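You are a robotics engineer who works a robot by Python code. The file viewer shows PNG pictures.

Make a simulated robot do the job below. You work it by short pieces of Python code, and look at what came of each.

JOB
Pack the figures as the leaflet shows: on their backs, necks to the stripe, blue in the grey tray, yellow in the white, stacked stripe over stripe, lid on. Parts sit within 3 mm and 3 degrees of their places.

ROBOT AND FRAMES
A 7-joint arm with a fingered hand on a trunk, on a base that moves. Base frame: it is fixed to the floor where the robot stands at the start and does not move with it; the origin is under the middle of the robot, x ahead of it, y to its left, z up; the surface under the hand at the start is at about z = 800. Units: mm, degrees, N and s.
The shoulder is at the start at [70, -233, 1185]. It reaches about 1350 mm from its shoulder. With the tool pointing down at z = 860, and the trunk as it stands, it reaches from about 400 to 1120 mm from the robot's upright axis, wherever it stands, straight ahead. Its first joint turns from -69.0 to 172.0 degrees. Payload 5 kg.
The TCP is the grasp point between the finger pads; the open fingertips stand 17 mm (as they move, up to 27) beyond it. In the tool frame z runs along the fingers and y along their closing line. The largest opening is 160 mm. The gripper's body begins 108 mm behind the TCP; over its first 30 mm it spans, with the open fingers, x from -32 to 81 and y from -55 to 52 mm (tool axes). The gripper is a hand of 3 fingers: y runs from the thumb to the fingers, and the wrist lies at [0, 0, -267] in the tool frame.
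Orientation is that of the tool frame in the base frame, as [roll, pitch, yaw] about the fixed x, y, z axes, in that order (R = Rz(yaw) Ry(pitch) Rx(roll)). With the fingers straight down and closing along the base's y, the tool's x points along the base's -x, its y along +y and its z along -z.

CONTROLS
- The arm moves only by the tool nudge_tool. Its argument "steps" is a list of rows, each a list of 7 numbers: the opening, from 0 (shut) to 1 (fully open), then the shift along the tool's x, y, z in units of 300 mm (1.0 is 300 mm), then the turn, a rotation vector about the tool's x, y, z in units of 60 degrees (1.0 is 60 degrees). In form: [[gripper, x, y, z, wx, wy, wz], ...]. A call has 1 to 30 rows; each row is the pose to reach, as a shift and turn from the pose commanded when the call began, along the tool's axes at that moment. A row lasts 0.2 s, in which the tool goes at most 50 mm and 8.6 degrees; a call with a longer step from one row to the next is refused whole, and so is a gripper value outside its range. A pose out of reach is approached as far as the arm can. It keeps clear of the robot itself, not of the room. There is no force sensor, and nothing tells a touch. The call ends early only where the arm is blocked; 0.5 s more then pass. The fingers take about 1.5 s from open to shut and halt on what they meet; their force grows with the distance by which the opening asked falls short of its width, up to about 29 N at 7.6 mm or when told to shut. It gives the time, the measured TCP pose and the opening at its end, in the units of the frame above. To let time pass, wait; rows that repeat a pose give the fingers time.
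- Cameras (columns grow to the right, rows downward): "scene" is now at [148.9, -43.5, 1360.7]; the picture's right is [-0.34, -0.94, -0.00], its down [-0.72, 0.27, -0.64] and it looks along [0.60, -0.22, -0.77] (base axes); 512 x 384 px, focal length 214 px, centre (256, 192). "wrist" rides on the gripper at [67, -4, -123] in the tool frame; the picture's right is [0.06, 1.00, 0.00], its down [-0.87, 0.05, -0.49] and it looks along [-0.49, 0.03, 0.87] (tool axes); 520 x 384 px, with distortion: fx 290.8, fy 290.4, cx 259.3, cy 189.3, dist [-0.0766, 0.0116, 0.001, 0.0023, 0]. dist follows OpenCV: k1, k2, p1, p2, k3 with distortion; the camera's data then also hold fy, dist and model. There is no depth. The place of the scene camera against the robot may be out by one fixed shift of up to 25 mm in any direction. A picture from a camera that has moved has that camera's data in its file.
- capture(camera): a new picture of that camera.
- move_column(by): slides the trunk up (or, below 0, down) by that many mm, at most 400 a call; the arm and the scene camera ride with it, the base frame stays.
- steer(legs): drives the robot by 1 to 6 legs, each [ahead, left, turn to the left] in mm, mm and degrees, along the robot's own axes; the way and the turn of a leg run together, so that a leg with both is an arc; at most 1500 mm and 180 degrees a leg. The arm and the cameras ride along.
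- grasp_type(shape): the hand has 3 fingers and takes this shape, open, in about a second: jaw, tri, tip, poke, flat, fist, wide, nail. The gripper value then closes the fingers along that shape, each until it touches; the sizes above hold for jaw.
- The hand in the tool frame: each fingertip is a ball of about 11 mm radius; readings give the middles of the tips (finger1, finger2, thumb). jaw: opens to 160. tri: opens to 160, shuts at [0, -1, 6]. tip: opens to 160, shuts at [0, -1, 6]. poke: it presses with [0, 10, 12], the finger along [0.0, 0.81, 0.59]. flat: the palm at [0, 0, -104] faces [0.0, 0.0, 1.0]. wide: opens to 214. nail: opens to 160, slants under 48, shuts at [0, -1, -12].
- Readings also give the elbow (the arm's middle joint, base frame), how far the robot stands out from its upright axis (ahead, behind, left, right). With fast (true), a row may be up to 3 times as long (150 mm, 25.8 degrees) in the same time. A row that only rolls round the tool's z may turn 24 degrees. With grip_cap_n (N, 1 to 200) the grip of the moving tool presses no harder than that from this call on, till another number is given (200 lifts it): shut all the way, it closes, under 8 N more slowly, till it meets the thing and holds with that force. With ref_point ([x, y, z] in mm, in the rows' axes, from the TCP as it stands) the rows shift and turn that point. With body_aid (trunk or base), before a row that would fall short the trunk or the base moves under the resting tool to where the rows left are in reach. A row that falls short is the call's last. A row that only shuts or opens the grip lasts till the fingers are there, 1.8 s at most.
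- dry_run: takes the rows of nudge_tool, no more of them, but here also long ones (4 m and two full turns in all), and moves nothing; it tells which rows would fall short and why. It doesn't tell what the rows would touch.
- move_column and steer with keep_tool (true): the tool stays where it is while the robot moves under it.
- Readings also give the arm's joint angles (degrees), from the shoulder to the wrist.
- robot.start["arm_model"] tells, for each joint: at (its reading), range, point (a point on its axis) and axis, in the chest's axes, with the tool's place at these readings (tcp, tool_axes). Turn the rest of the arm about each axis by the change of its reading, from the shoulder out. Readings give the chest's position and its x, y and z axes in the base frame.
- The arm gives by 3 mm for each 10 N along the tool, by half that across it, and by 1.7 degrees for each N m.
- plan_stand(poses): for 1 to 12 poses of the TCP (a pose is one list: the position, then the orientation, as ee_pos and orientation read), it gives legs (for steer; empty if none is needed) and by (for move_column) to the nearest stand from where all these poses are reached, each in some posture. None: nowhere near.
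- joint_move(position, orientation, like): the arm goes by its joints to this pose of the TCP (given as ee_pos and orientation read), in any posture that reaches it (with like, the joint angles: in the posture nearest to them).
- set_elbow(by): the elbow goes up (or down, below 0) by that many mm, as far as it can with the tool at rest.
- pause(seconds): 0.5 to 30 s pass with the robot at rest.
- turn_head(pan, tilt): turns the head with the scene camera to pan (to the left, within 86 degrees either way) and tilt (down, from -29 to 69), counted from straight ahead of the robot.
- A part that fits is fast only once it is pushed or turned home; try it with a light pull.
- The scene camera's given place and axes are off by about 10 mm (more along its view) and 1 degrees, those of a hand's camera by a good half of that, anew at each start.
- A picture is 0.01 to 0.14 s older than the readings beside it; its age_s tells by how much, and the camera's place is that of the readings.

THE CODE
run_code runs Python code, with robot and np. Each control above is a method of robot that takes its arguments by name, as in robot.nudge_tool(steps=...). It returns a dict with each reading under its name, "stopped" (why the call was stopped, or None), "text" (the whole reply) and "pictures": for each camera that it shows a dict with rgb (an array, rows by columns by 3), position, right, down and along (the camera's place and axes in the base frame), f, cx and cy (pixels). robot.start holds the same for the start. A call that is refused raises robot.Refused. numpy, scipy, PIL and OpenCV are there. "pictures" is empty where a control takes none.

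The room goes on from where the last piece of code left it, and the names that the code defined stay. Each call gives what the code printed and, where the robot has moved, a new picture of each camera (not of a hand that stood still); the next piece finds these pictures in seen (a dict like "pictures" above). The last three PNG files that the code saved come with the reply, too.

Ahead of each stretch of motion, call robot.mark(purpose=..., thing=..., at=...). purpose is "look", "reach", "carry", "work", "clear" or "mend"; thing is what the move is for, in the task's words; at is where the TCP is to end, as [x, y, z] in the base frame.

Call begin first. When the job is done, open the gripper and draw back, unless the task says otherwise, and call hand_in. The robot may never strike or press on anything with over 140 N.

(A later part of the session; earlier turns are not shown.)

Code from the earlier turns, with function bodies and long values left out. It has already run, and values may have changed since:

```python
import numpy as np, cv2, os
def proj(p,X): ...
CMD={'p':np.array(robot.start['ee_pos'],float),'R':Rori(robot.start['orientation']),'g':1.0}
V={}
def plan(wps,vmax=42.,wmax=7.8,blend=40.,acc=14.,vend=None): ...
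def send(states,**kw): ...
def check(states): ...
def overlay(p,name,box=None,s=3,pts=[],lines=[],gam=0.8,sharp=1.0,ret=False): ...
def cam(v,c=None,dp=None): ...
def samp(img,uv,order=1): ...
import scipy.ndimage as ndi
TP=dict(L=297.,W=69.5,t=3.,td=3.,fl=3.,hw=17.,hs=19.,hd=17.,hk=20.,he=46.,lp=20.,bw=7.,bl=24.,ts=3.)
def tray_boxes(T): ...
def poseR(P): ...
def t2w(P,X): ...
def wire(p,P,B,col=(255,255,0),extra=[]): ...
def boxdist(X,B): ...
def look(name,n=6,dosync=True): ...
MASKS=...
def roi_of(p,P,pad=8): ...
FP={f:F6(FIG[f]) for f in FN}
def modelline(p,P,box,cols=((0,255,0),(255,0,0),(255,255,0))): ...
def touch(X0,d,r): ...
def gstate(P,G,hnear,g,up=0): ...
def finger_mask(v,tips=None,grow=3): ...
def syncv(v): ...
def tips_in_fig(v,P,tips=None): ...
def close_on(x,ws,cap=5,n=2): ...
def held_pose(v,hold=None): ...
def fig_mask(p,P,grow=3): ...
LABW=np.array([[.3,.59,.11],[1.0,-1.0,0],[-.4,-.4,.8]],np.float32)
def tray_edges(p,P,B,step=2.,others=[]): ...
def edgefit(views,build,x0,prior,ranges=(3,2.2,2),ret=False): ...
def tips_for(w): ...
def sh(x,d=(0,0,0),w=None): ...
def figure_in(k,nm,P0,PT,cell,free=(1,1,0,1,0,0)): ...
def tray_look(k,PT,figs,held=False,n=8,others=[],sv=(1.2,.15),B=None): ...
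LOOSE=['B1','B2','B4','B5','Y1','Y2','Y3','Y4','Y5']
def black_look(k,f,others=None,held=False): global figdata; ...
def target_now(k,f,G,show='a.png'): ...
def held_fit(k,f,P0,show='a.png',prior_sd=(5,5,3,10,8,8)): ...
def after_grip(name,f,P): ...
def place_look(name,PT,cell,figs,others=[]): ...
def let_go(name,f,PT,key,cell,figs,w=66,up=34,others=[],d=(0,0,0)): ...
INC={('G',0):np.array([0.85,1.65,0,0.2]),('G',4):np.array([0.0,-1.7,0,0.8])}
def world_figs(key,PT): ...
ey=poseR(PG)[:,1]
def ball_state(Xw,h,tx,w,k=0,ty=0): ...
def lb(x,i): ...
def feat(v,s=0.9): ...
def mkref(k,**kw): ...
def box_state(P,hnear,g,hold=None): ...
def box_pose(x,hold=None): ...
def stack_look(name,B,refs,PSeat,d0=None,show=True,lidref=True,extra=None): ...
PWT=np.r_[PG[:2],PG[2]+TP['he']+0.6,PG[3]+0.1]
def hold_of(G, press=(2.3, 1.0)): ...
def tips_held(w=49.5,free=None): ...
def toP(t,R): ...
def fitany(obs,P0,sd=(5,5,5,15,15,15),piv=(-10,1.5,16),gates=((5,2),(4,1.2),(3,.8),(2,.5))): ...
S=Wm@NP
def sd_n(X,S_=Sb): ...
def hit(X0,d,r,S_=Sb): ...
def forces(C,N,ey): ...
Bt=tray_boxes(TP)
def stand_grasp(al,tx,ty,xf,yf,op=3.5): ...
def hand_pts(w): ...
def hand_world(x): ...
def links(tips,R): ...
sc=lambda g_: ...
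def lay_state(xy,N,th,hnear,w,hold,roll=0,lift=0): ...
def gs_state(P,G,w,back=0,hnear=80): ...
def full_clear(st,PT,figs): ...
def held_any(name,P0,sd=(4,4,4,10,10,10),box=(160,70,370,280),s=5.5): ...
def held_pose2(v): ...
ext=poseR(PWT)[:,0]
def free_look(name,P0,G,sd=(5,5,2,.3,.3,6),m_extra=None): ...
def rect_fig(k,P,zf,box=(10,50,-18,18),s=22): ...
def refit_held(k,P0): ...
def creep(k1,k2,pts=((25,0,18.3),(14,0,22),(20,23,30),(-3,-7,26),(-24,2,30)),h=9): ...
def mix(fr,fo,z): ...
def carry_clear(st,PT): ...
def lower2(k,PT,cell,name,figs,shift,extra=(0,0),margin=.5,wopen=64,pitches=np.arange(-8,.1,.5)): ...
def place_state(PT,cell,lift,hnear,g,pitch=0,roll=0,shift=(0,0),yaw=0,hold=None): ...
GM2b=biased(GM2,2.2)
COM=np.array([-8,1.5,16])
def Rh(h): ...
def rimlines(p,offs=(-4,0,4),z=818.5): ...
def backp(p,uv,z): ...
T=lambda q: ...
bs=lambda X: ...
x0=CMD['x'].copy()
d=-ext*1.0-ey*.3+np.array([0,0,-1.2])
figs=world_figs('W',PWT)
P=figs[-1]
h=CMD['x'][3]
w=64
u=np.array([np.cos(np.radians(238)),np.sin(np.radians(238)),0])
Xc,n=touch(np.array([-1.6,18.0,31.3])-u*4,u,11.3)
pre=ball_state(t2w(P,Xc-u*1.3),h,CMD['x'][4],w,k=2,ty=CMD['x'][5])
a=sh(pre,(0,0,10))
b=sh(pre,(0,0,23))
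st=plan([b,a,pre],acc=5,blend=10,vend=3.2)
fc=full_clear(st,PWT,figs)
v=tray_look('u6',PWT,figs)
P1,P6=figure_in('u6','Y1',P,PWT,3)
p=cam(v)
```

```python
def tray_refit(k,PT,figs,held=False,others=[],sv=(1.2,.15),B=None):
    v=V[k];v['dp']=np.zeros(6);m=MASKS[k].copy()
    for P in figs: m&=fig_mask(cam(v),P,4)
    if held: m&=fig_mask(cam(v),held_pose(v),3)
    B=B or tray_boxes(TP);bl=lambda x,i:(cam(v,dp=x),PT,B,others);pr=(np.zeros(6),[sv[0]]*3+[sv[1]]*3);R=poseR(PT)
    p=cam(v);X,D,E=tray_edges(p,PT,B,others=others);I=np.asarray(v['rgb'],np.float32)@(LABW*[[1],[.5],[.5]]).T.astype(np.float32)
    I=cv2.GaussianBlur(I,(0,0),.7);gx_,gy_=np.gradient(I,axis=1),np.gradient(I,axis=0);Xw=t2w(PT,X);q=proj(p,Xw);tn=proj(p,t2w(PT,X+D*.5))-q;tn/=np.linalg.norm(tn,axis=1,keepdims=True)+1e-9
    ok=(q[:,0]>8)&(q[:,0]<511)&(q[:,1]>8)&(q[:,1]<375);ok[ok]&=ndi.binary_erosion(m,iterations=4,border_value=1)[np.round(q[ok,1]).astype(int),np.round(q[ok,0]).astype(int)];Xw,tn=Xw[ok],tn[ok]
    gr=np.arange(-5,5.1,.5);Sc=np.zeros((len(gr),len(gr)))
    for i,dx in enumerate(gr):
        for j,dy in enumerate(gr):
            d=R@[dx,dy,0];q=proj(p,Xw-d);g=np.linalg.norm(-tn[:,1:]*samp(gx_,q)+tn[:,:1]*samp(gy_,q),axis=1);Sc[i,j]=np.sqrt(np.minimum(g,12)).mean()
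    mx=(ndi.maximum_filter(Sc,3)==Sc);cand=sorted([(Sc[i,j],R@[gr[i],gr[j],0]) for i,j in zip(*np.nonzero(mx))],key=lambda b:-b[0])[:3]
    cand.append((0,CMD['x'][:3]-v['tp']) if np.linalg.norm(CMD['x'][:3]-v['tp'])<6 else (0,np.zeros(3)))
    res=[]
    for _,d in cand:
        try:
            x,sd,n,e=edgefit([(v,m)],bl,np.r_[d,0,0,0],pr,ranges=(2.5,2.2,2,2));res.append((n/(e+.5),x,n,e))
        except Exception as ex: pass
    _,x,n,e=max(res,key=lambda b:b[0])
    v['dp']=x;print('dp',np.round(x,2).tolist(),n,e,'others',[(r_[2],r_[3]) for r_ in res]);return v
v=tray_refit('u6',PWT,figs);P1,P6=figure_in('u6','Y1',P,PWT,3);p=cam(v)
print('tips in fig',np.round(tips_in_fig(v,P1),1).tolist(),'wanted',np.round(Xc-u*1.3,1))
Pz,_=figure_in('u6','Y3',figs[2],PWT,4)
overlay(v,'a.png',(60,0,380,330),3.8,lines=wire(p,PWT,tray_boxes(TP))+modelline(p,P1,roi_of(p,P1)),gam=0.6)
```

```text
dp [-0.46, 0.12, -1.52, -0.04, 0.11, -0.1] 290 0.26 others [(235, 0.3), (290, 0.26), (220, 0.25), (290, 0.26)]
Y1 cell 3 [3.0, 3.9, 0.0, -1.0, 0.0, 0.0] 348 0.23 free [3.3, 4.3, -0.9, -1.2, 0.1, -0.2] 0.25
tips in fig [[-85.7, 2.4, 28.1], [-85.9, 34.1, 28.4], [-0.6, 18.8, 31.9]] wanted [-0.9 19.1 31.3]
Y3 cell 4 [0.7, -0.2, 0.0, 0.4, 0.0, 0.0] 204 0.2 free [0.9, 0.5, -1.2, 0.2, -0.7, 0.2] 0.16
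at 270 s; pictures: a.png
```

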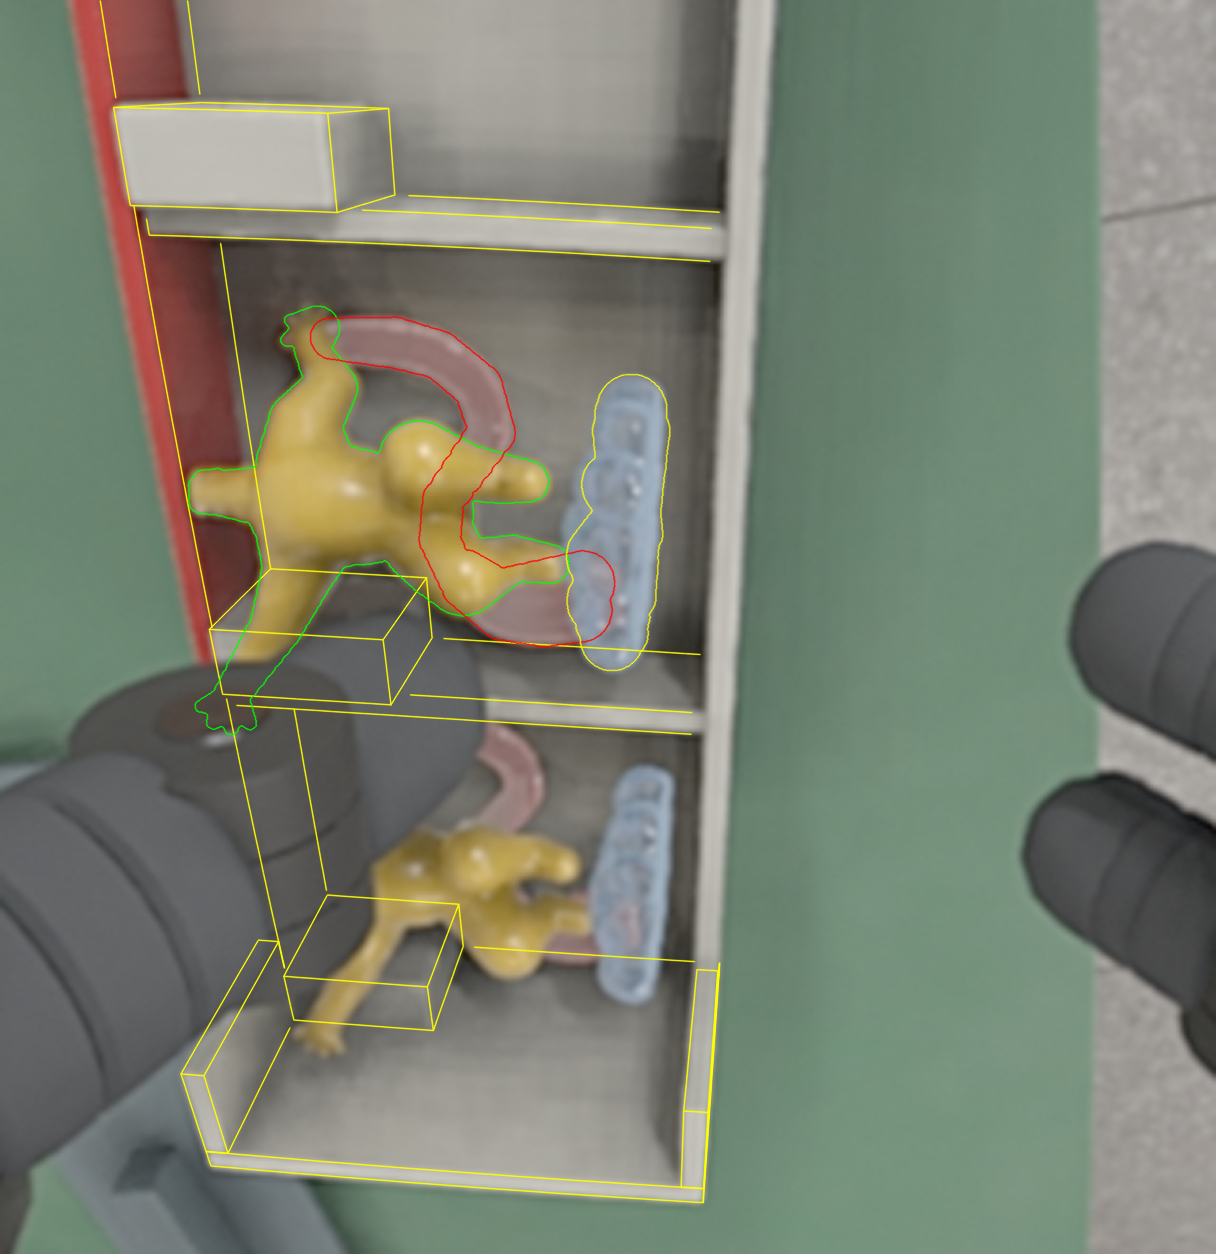

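```python
syncv(V['u6']);x0=CMD['x'].copy();Rf=poseR(P1);u3=Rf@np.array([np.cos(np.radians(236)),np.sin(np.radians(236)),0])
dz=np.array([0,0,-.7]);st=[sh(x0,u3*d+dz*min(1,d/1.5)) for d in (.8,2.0,3.3,4.6,5.7,6.3)]
robot.mark(purpose='mend',thing='yellow figure',at=[float(q) for q in st[-1][:3]])
r=send(st)
P0=P1.copy();P0[:3]+=u3*3.5
v=tray_look('u7',PWT,figs[:-1]+[P0]);P1,P6=figure_in('u7','Y1',P0,PWT,3);p=cam(v)
print('tips in fig',np.round(tips_in_fig(v,P6),1).tolist())
overlay(v,'a.png',(60,0,380,330),3.8,lines=wire(p,PWT,tray_boxes(TP))+modelline(p,P6,roi_of(p,P6)),gam=0.6)
```

```text
t 271.0 cmd [ 7.3739e+02  7.7380e+01  8.8832e+02  3.0500e+01  1.0900e+00 -1.4500e+00
  4.0000e-01] err [-0.29 -1.48  0.78 -0.01 -0.29 -0.15] w 62.6 q [-3.9, 122.9, -12.8, 133.9, -54.0, 10.9, 14.8]
u7 settled [737.7, 77.42, 886.93, 30.67, 1.0, -1.63] err [0.31, 0.05, -1.39, 0.17, -0.09, -0.18] tips [[15.5, 41.7, 6.5], [-16.2, 41.4, 7.0], [0.3, -43.7, 4.7]]
dp [0.22, -0.52, 0.29, -0.1, 0.06, -0.1] 235 0.34 others [(235, 0.34), (193, 0.35), (201, 0.32), (235, 0.34)]
Y1 cell 3 [0.6, 0.5, 0.0, 0.9, 0.0, 0.0] 336 0.22 free [1.0, 0.8, -0.8, 0.6, 0.3, -0.6] 0.23
tips in fig [[-86.5, 3.0, 28.0], [-85.8, 34.7, 28.2], [-0.9, 17.1, 30.8]]
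at 271 s; pictures: scene, wrist, a.png
```

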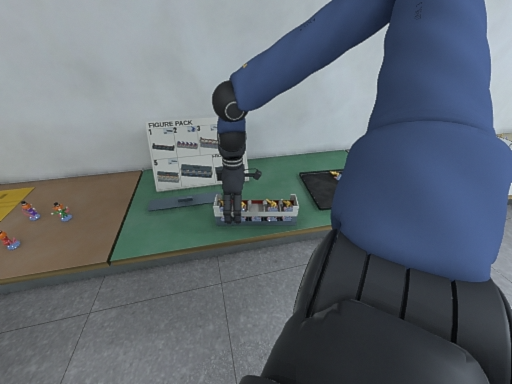

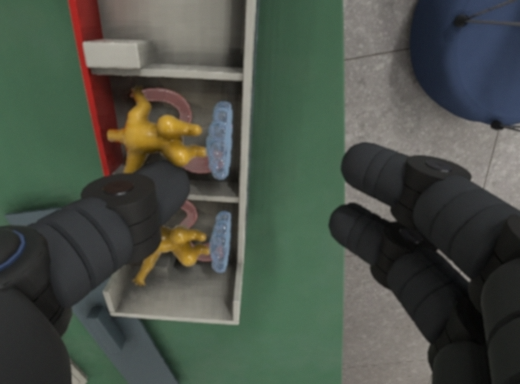

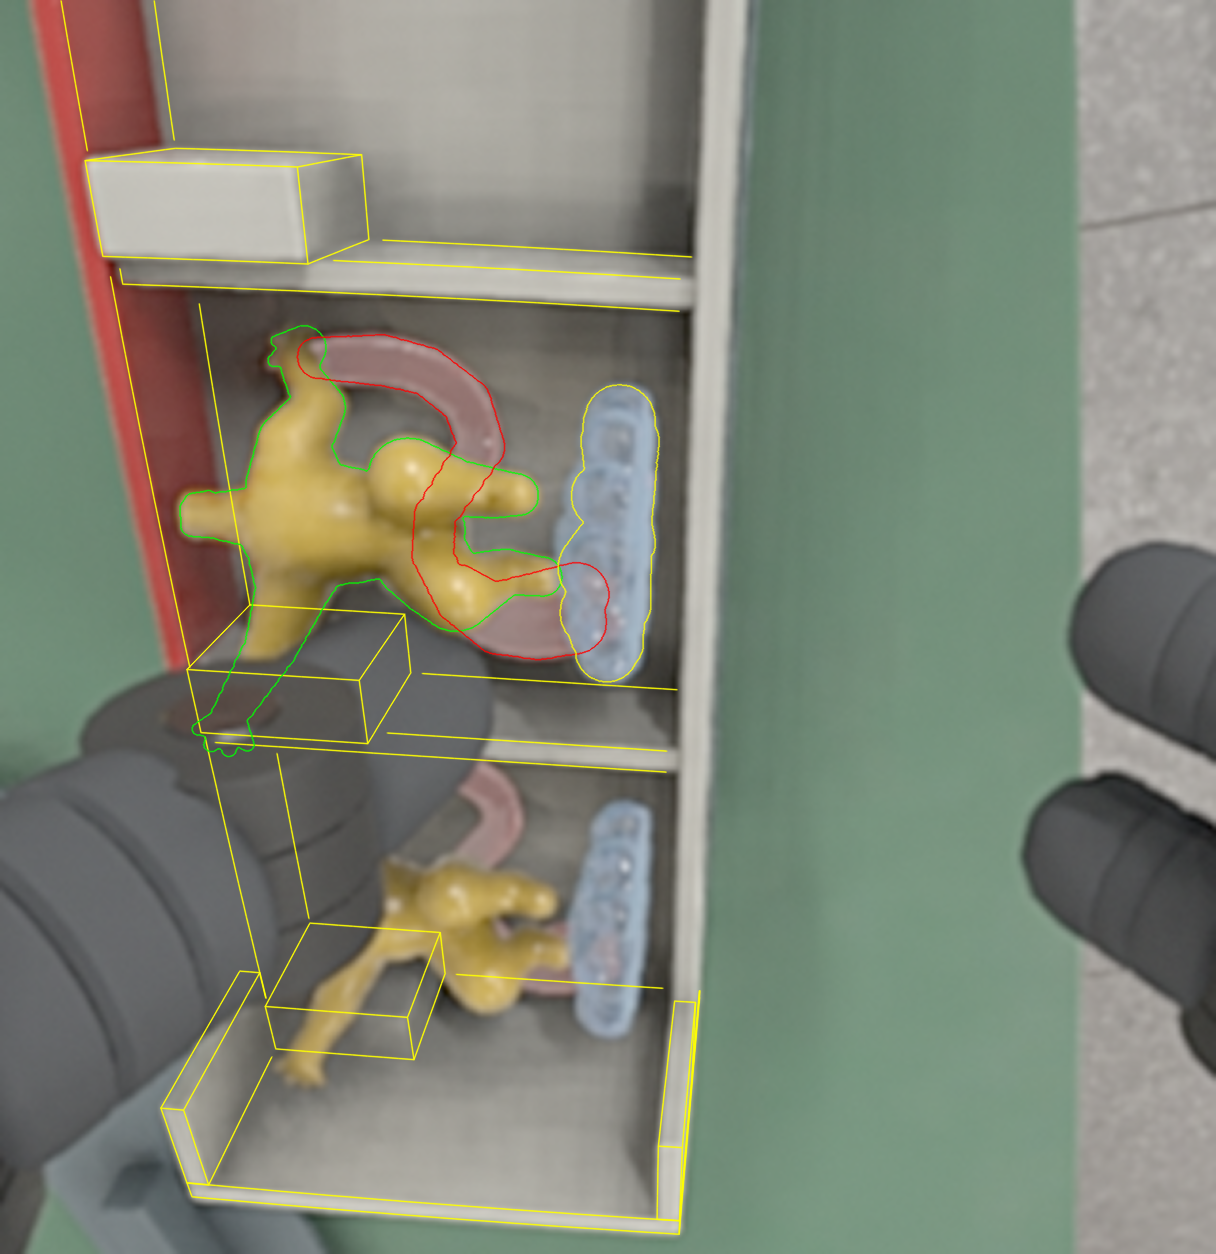

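```python
INC[('W',3)]=np.array([0.7,0.6,0,0.8]);syncv(V['u7']);figs=world_figs('W',PWT)
x0=CMD['x'].copy();x=gstate(FP['Y2'],GM2b,50,64/160,36)
st0=[sh(x0,-u3*.9+[0,0,1]),sh(x0,-u3*2+[0,0,6]),sh(x0,-u3*2.5+[0,0,17])]
CMD['x']=st0[-1].copy();wps=[]
for fr,z in [(0.01,938),(0.3,945),(0.6,925),(0.92,897)]:
    a=x0+(x-x0)*fr;a[2]=z;wps.append(a)
st=st0+plan(wps+[x],blend=60,acc=17,vend=10);CMD['x']=x0.copy()
fc=full_clear(st,PWT,figs);print(len(st),check(st),fc)
robot.mark(purpose='reach',thing='yellow figure',at=[float(q) for q in x[:3]-[0,0,36]])
if check(st)[0] and min(min(c) for c in fc[2:])>8:
    r=send(st);v=black_look('v0','Y2');P=target_now('v0','Y2',GM2b,show=None);p=cam(v)
    overlay(v,'a.png',(60,0,330,280),4.3,lines=modelline(p,P,roi_of(p,P)),gam=0.45)
```

```text
21 (True, 'every row is in reach') [(2.7, 0.4), (6.7, 3.4), (17.1, 10.9), (28.0, 19.4), (48.6, 37.4), (51.8, 47.0), (53.6, 47.0), (56.3, 42.4), (42.8, 41.3), (28.0, 42.4), (33.9, 58.0), (52.0, 80.8), (83.7, 99.0), (119.8, 99.0), (157.6, 99.0), (196.4, 99.0), (235.5, 99.0), (268.7, 99.0), (290.3, 99.0), (303.2, 99.0), (308.6, 99.0)]
t 275.7 cmd [ 5.0694e+02 -4.4650e+02  8.6525e+02  5.3340e+01 -6.3000e+00  0.0000e+00
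  4.0000e-01] err [-1.14  0.5  -0.45  0.27 -0.4  -0.3 ] w 63.6 q [2.7, 121.3, -62.3, 78.8, -43.2, 43.3, -68.0]
v0 settled [506.86, -445.1, 865.99, 53.67, -6.73, -0.28] err [-0.08, 1.4, 0.74, 0.33, -0.43, -0.28] tips [[15.5, 41.7, 6.5], [-16.2, 41.4, 7.0], [0.3, -43.4, 4.0]]
figs ['Y2'] dp [-2.65, -1.79, -1.11, -0.04, 0.01, 0.03]
Y2 moved [0.0, 0.0, -0.1] 316 0.19 free [-0.2, 0.1, 0.1, 0.4, 0.1, 0.7] tcp off [-2.1, -1.9, 35.6] turn [0.3, 0.4, 0.5]
at 276 s; pictures: scene, wrist, a.png
```

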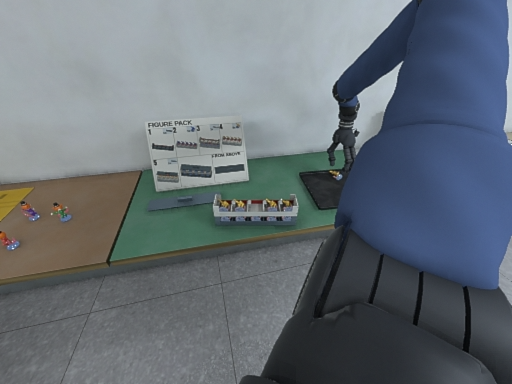

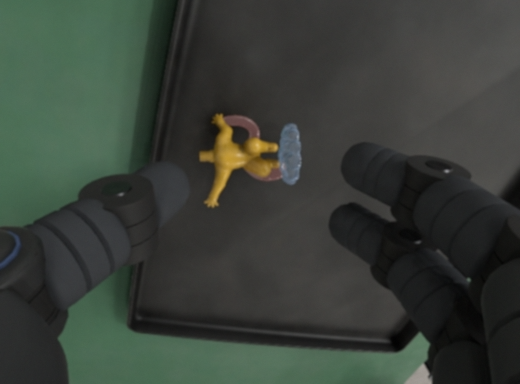

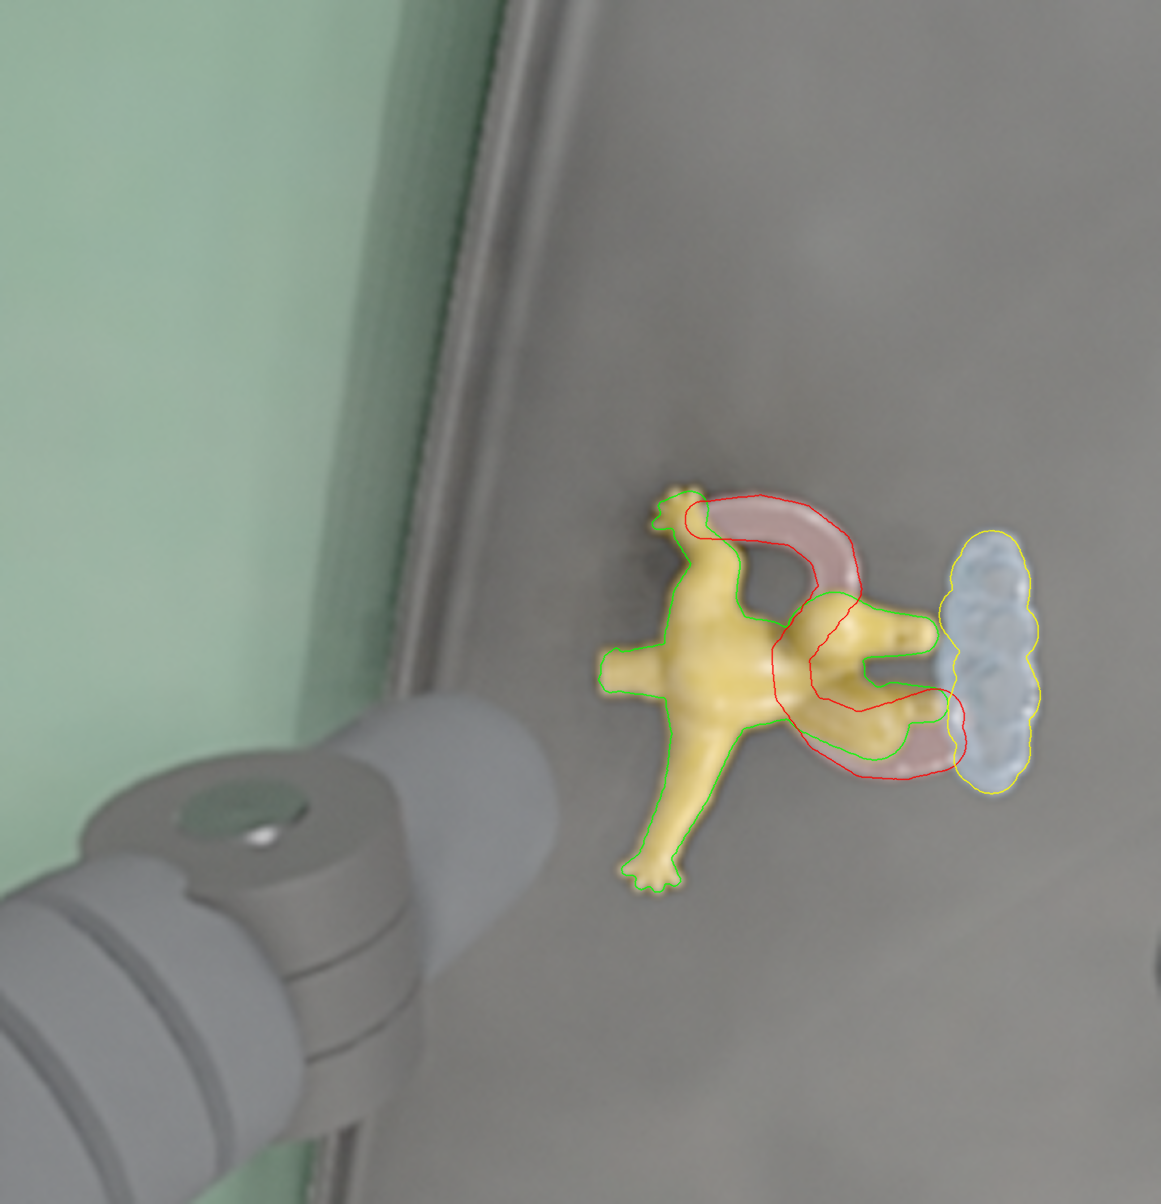

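```python
outer=[(507,0),(470,200),(428,430),(388,690),(312,1180)]
for nm,pts_,z in (('outer',outer,818.5),):
    X=np.array([backp(p,T(q),z) for q in pts_]);Xf=(X-P[:3])@poseR(P);print(nm,z,np.round(Xf[:,:2],1).tolist(),np.round(np.polyfit(Xf[:,1],Xf[:,0],1),3))
print(V['v0']['tips'],V['u1']['tips'],tips_for(64))
```

```text
outer 818.5 [[29.9, -72.7], [35.4, -53.9], [42.8, -29.6], [52.1, 2.7], [77.9, 86.4]] [ 0.302 51.655]
[[ 15.5  41.7   6.5]
 [-16.2  41.4   7. ]
 [  0.3 -43.4   4. ]] [[ 14.7  41.9   6.3]
 [-14.7  41.8   6.3]
 [  0.  -44.4   4.9]] [[ 15.   42.6   6.1]
 [-15.   42.6   6.1]
 [  0.  -43.4   4.9]]
at 276 s; pictures: none, as the robot has not moved
```

```python
syncv(V['v0']);xg=gstate(P,GM2b,CMD['x'][3],64/160)
bs=lambda X:ball_state(t2w(P,np.array(X,float)),xg[3],xg[4],64,k=2,ty=xg[5])
A,B_,C,D,E=[bs(X) for X in ((37.6,.9,36),(36.8,.9,24.0),(27.8,.9,24.0),(32.6,.6,22.8),(33.6,.3,17.8))]
st=plan([A,B_],acc=5,blend=8,vend=3.5)+[B_+(C-B_)*f for f in (.2,.45,.7,.9,1)]+[C+(D-C)*.4,D,D+(E-D)*.6,E]
print(len(st),check(st))
robot.mark(purpose='work',thing='yellow figure',at=[float(q) for q in E[:3]])
r=send(st)
Pold=P.copy();FP['Y2']=P.copy();FP['Y2'][:3]+=poseR(P)@[-6.3,0,0]
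v=look('v1',8,dosync=False);MASKS['v1']=finger_mask(v);v['dp']=np.r_[CMD['x'][:3]-v['tp'],0,0,0]
P=held_fit('v1','Y2',FP['Y2'])
```

```text
14 (True, 'every row is in reach')
t 278.8 cmd [ 5.0134e+02 -4.4250e+02  8.2943e+02  5.3200e+01 -6.3000e+00 -0.0000e+00
  4.0000e-01] err [ 2.76  0.4   0.67 -0.09  0.1  -0.2 ] w 63.6 q [3.8, 119.3, -63.4, 79.6, -41.8, 40.3, -66.5]
v1 settled [504.21, -442.24, 828.85, 53.23, -6.18, -0.14] err [2.87, 0.26, -0.58, 0.03, 0.12, -0.14] tips [[15.5, 41.7, 6.5], [-16.2, 41.4, 7.0], [0.3, -43.4, 4.0]]
d [-0.2, 0.5, -0.5, -2.0, 0.4, 0.4] 370 0.23 tips in fig [[-45.1, -12.6, 25.7], [-44.3, 19.1, 25.0], [40.1, 1.1, 19.6]] t [ 2.  -5.5 27.5]
at 279 s; pictures: scene, wrist, a.png
```

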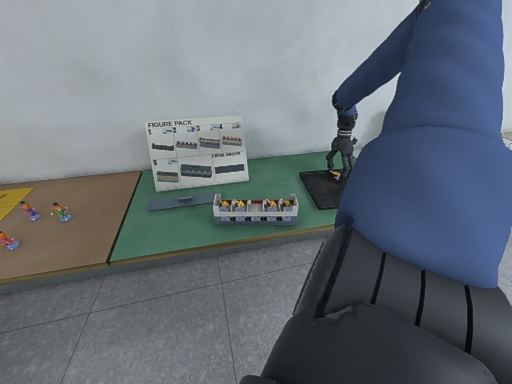

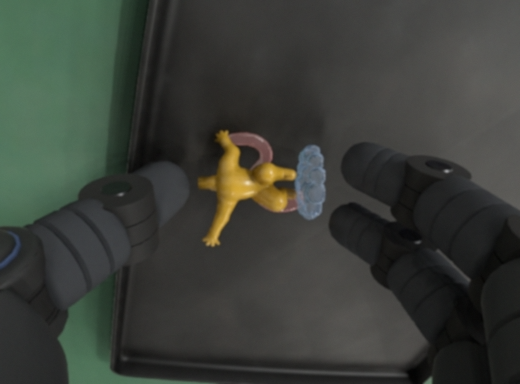

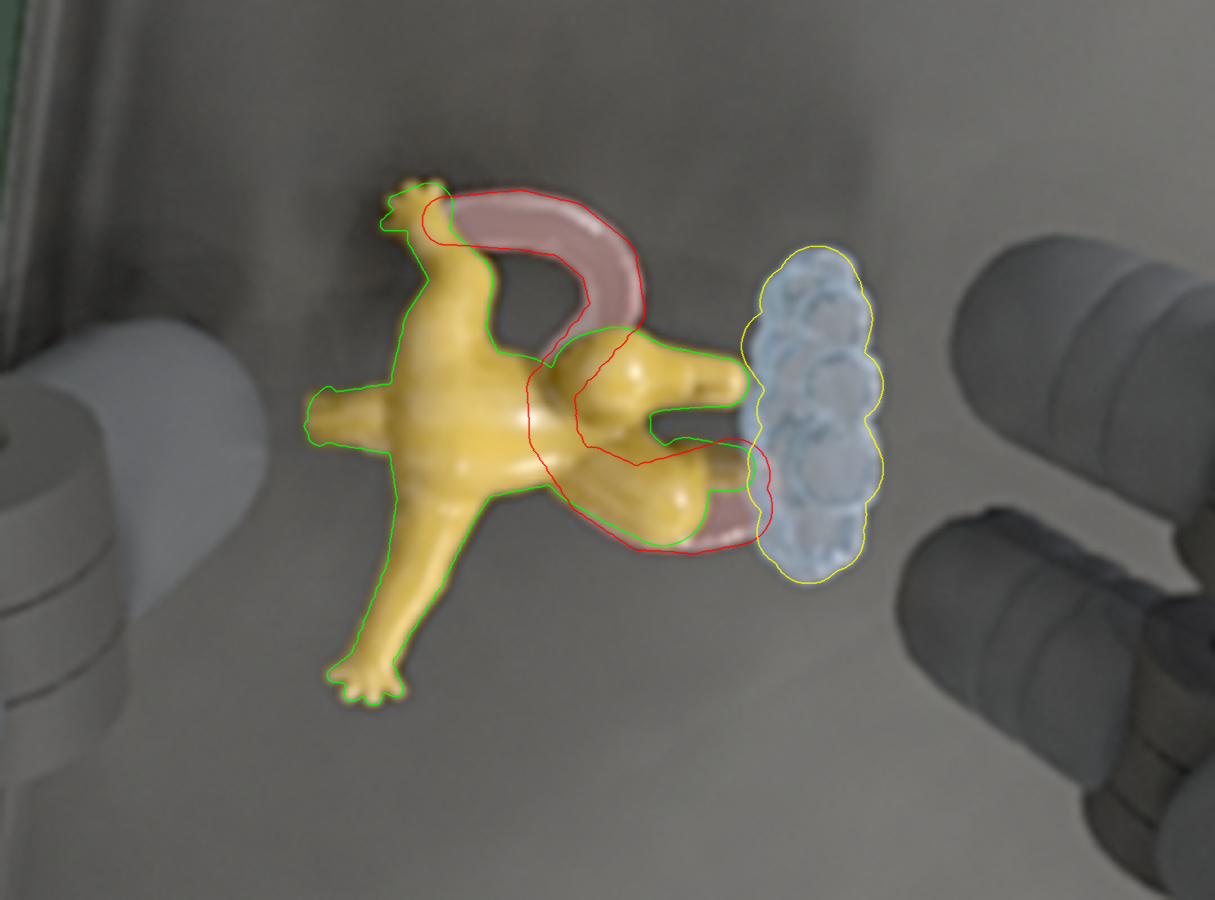

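```python
Pp=P.copy();Pp[4:]=0;Pp[2]=802-0.4;FP['Y2']=Pp.copy();FP['Y2'][2]=802
x=gstate(Pp,GM2b,CMD['x'][3],64/160);x[2]-=.1;print(np.round(x-CMD['x'],2))
robot.mark(purpose='reach',thing='yellow figure',at=[float(q) for q in x[:3]])
close_on(x,[60.7,57.5,54.3,51.1,47.9,44.7,41.5,41.5],cap=4)
Pg=after_grip('v2','Y2',Pp)
```

```text
[ 0.58  0.07 -0.68 -1.97  0.    0.    0.  ]
t 280.8 cmd [ 5.0192e+02 -4.4243e+02  8.2875e+02  5.1230e+01 -6.3000e+00  0.0000e+00
  2.6000e-01] err [ 2.68  0.13  0.85  0.08 -0.1  -0.1 ] w 50.4 q [4.1, 119.0, -63.3, 79.3, -42.4, 40.5, -65.1]
[[15.1, 36.1, 5.9], [-15.2, 37.0, 6.1], [-0.3, -35.1, 4.0]]
v2 settled [504.99, -441.65, 828.75, 51.35, -6.39, -0.09] err [3.07, 0.78, -0.0, 0.12, -0.09, -0.09] tips [[15.1, 36.1, 5.9], [-15.2, 37.0, 6.1], [-0.3, -35.1, 4.0]]
d [-2.0, 0.3, -0.1, -0.8, 0.8, 1.0] 325 0.24 tips in fig [[-37.6, -11.4, 25.0], [-37.4, 18.9, 24.5], [34.0, 1.4, 20.0]] t [ 2.1 -3.2 27.1]
at 281 s; pictures: scene, wrist, a.png
```

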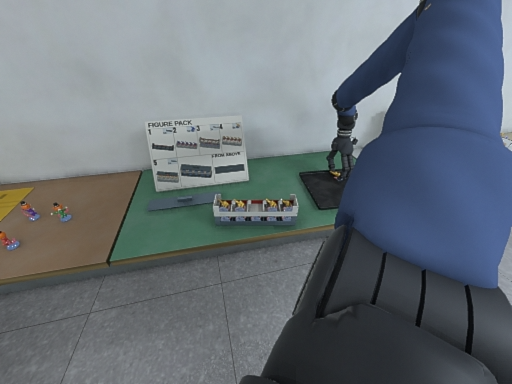

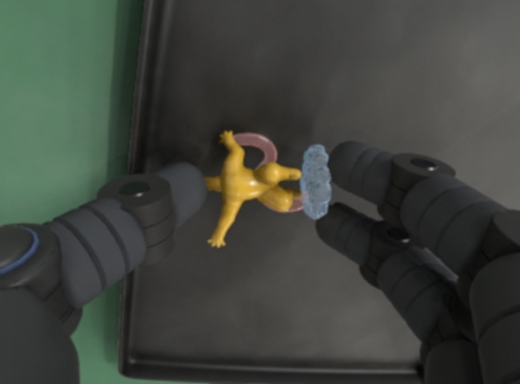

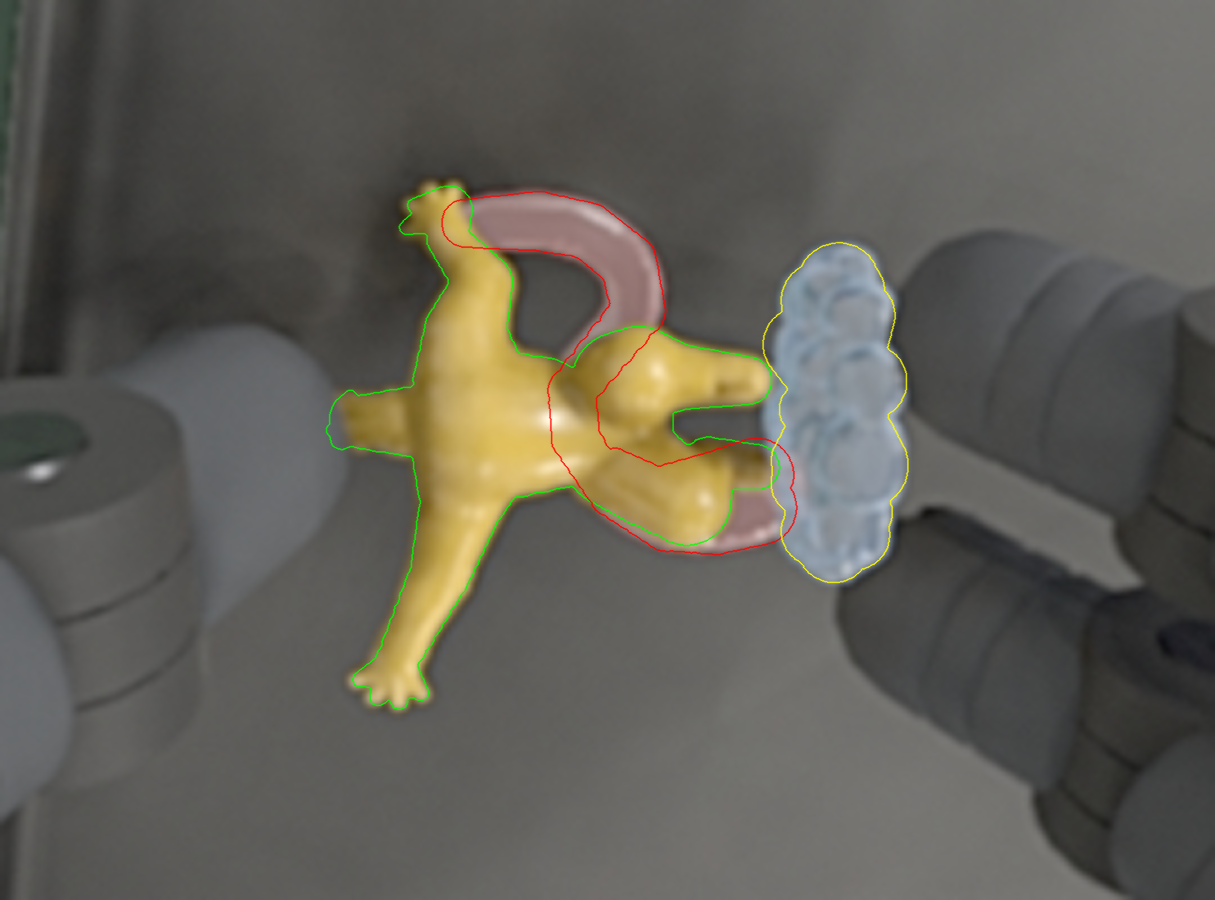

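```python
LOOSE.remove('Y2');figs=world_figs('W',PWT)
x=place_state(PWT,2,46,30,CMD['x'][6],pitch=-4,shift=(-0.3,0));x0=CMD['x'].copy();wps=[]
via=[(0.02,885),(0.5,942),(0.95,946)]
for fr,z in via:
    a=x0+(x-x0)*fr;a[2]=z;wps.append(a)
st=plan(wps+[x],blend=60,acc=10);cc=carry_clear(st,PWT);print(len(st),cc,check(st))
if min(min(c) for c in cc[:-2])>18 and check(st)[0]:
    robot.mark(purpose='carry',thing='yellow figure',at=[float(q) for q in place_state(PWT,2,6,30,.25)[:3]])
    r=send(st,grip_cap_n=3.5);v=place_look('v3',PWT,2,figs)
```

```text
17 [(329, 304), (325, 301), (314, 291), (283, 262), (244, 224), (205, 186), (166, 149), (129, 115), (94, 82), (62, 55), (39, 40), (29, 33), (46, 53), (44, 58), (40, 51), (33, 42), (28, 38)] (True, 'every row is in reach')
t 284.5 cmd [ 6.9563e+02  3.7900e+00  9.2650e+02  2.9570e+01 -1.4000e+00  5.8000e-01
  2.6000e-01] err [ 4.37 -0.49 -0.6  -0.28  0.1   0.32] w 50.4 q [7.6, 125.6, -24.4, 129.3, -57.0, 19.2, 5.0]
v3 settled [700.54, 3.22, 925.53, 29.33, -1.3, 0.97] err [4.91, -0.58, -0.97, -0.24, 0.1, 0.38] tips [[15.1, 36.1, 5.9], [-15.2, 37.0, 6.1], [-0.3, -35.1, 4.0]]
dp [-0.18, 0.79, -0.02, 0.02, 0.05, -0.18] 468 0.13 others [(468, 0.13), (459, 0.18), (427, 0.17), (309, 0.28)]
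d [0.2, -0.0, -0.0, 0.2, 0.1, -0.3] 329 0.27 tips in fig [[-37.7, -11.1, 25.2], [-37.4, 19.2, 24.7], [33.9, 1.4, 19.8]] t [ 2.1 -3.4 27.1]
in cell [2.1, 3.6, 45.0, 0.8, -0.3, -4.3] tips clear [38.4 37.7 37.4]
at 285 s; pictures: scene, wrist, a.png
```

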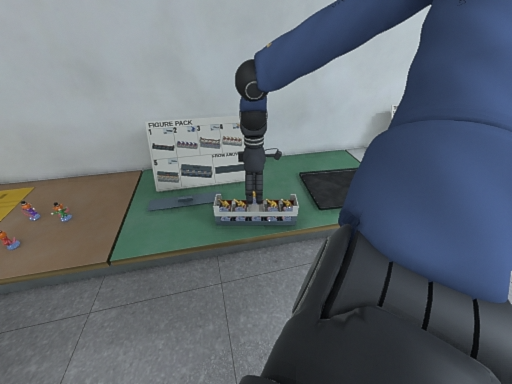

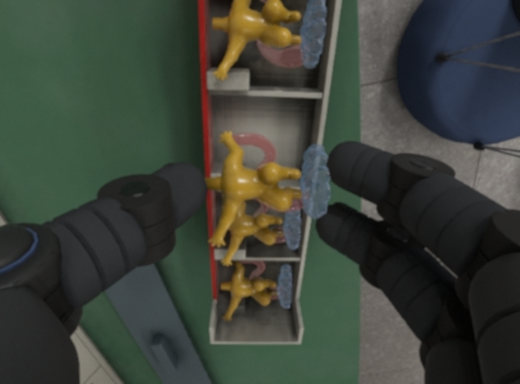

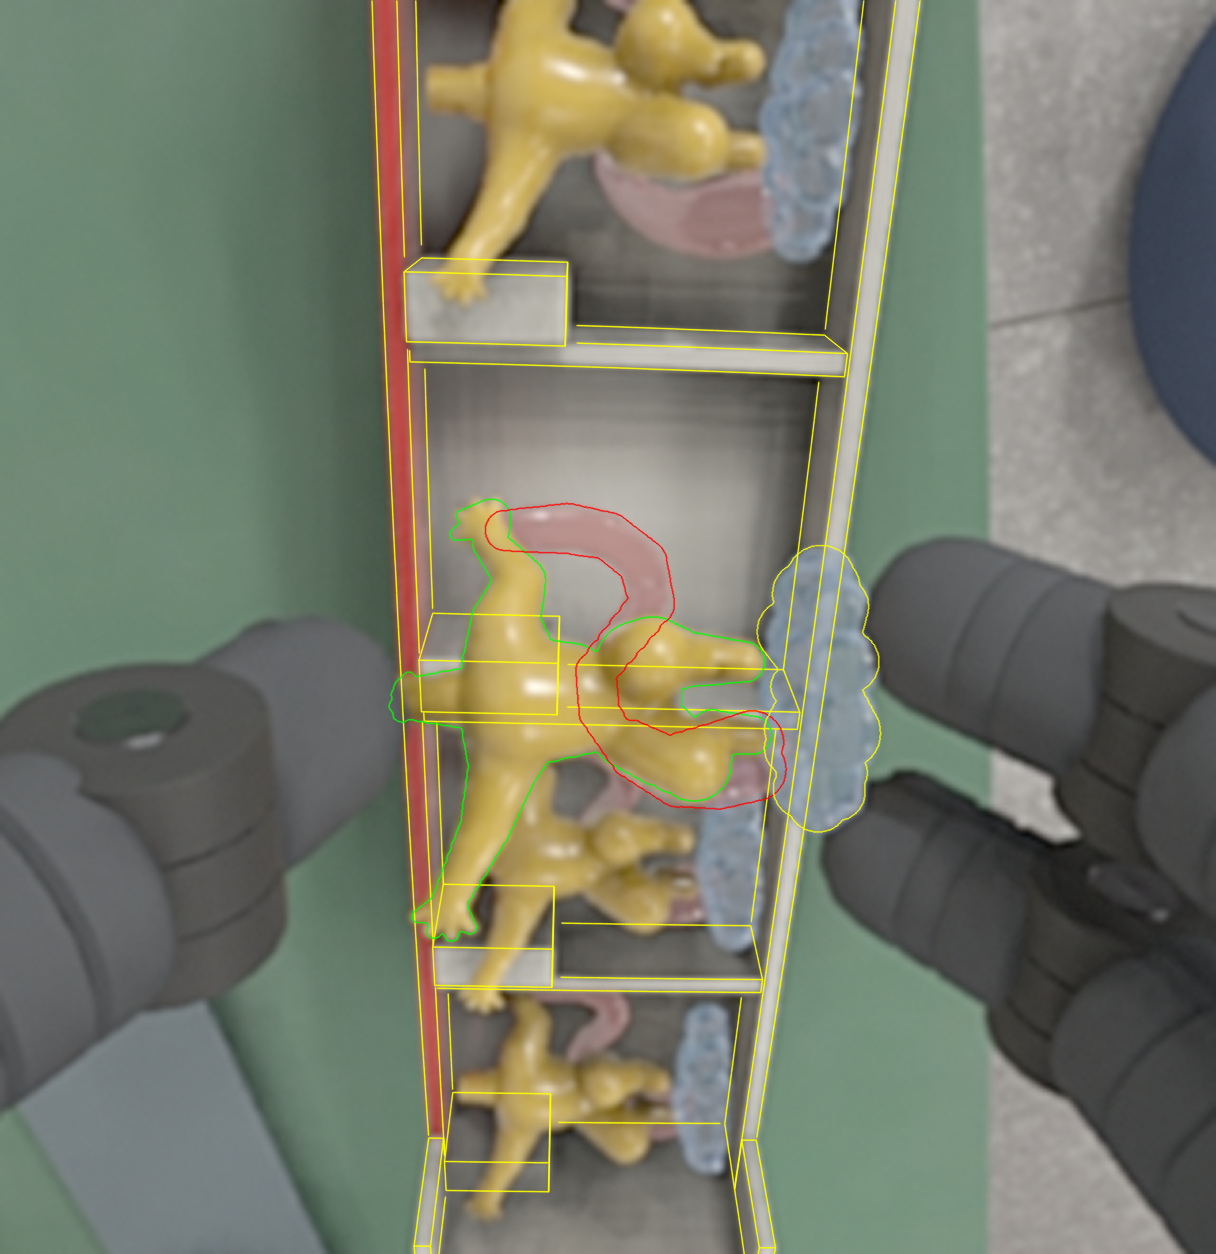

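```python
V['v3']['tips']=np.array([[15.1,36.2,6.0],[-15.0,36.2,6.2],[0,-35.8,4.7]])
v=lower2('v3',PWT,2,'v4',figs,shift=(-1.1,0.2),extra=(1.2,0),margin=.4,wopen=64,pitches=np.arange(-6,.1,.5))
```

```text
release lift 7.8 pitch -6.0 drops [5.4 7.9]
(array([1.2, 0.4, 0.4]), [[-39.5, -14.9, 30.3], [-38.8, 15.2, 29.8], [32.9, -1.5, 31.8]])
t 286.1 cmd [6.9497e+02 5.4600e+00 8.8828e+02 2.9350e+01 2.9000e-01 6.2000e-01
 2.6000e-01] err [ 1.13 -1.86 -0.28 -0.05  0.11 -0.12] w 50.4 q [6.5, 123.3, -26.7, 130.9, -55.2, 13.0, 5.8]
v4 settled [695.52, 5.19, 887.34, 29.35, 0.25, 0.31] err [0.55, -0.26, -0.95, 0.0, -0.04, -0.31] tips [[15.1, 36.1, 5.9], [-15.2, 37.0, 6.1], [-0.3, -35.1, 4.0]]
dp [-0.29, 0.33, 0.04, -0.03, 0.07, -0.19] 480 0.17 others [(480, 0.17), (443, 0.2), (442, 0.2), (480, 0.17)]
d [-0.3, 0.1, -0.3, 0.2, -0.2, 0.8] 325 0.22 tips in fig [[-37.8, -11.2, 25.0], [-37.4, 19.2, 24.5], [33.9, 1.1, 20.6]] t [ 2.  -3.2 27.4]
in cell [-1.3, 0.3, 6.6, 1.0, -0.0, -5.2] tips clear [0.4 0.1 0.2]
at 286 s; pictures: scene, wrist, a.png
```

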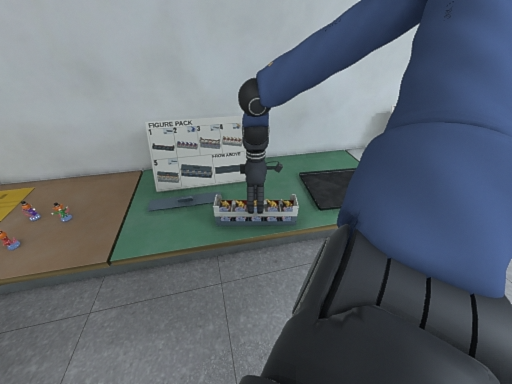

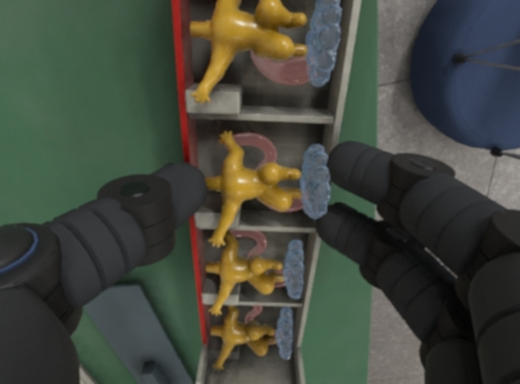

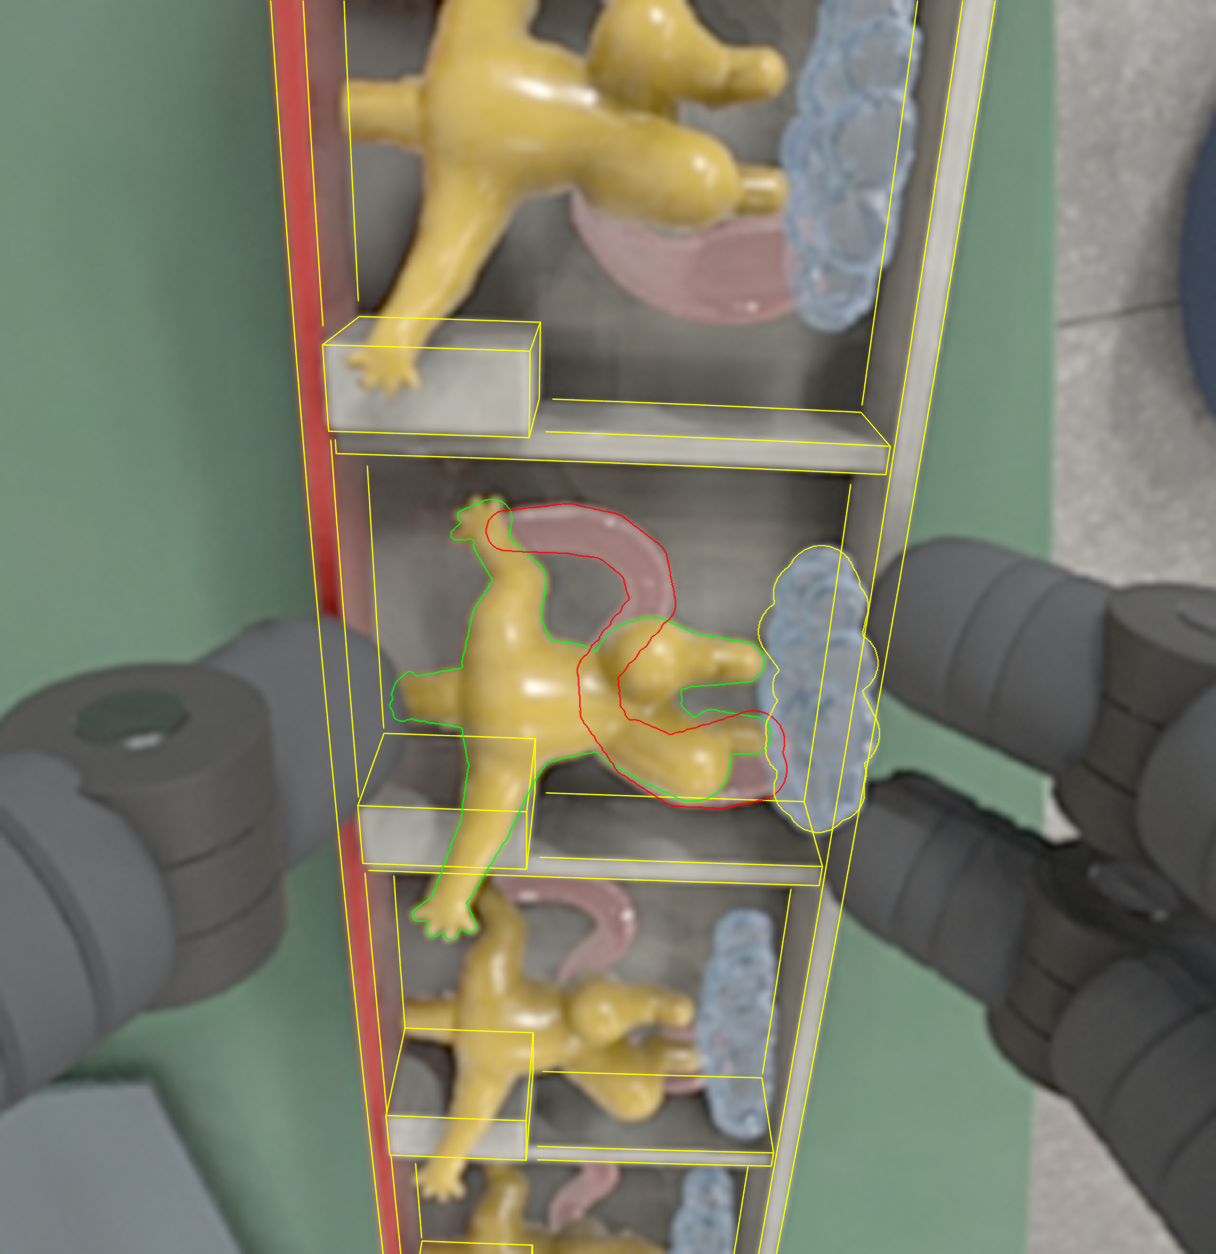

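```python
syncv(V['v4']);P=let_go('v5','Y2',PWT,'W',2,figs,w=64,up=44)
for nm,c,P0 in (('Y4',1,figs[1]),('Y3',4,figs[2]),('Y1',3,figs[3])): figure_in('v5',nm,P0,PWT,c)
```

```text
t 288.5 cmd [6.9524e+02 5.5200e+00 9.3138e+02 2.9160e+01 2.4000e-01 3.8000e-01
 4.0000e-01] err [-0.34 -0.62  1.22  0.14  0.06 -0.08] w 63.5 q [9.4, 126.4, -25.5, 130.9, -56.5, 17.7, 5.7]
v5 settled [696.38, 5.87, 932.01, 29.44, 0.46, 0.32] err [1.14, 0.35, 0.63, 0.28, 0.22, -0.06] tips [[15.1, 42.0, 6.4], [-15.7, 42.0, 5.6], [0.6, -44.0, 4.9]]
dp [-0.61, -0.1, -0.32, 0.01, 0.07, -0.26] 587 0.11 others [(587, 0.11), (552, 0.14), (405, 0.13), (587, 0.11)]
Y2 cell 2 [-1.3, -1.0, 0.0, 0.4, 0.0, 0.0] 290 0.16 free [-1.5, -0.8, -0.7, 0.6, -0.1, 0.5] 0.16
Y4 cell 1 [0.6, -1.0, 0.0, -1.0, 0.0, 0.0] 265 0.22 free [0.4, -0.9, -0.5, -1.0, 0.1, 0.5] 0.2
Y3 cell 4 [0.5, 0.2, 0.0, 0.1, 0.0, 0.0] 196 0.24 free [0.2, 0.6, -1.0, 0.7, -2.0, 0.8] 0.22
Y1 cell 3 [0.1, 0.4, 0.0, 0.9, 0.0, 0.0] 227 0.22 free [-0.0, 0.3, -0.3, 1.2, -1.1, 0.5] 0.2
at 289 s; pictures: scene, wrist, a.png
```

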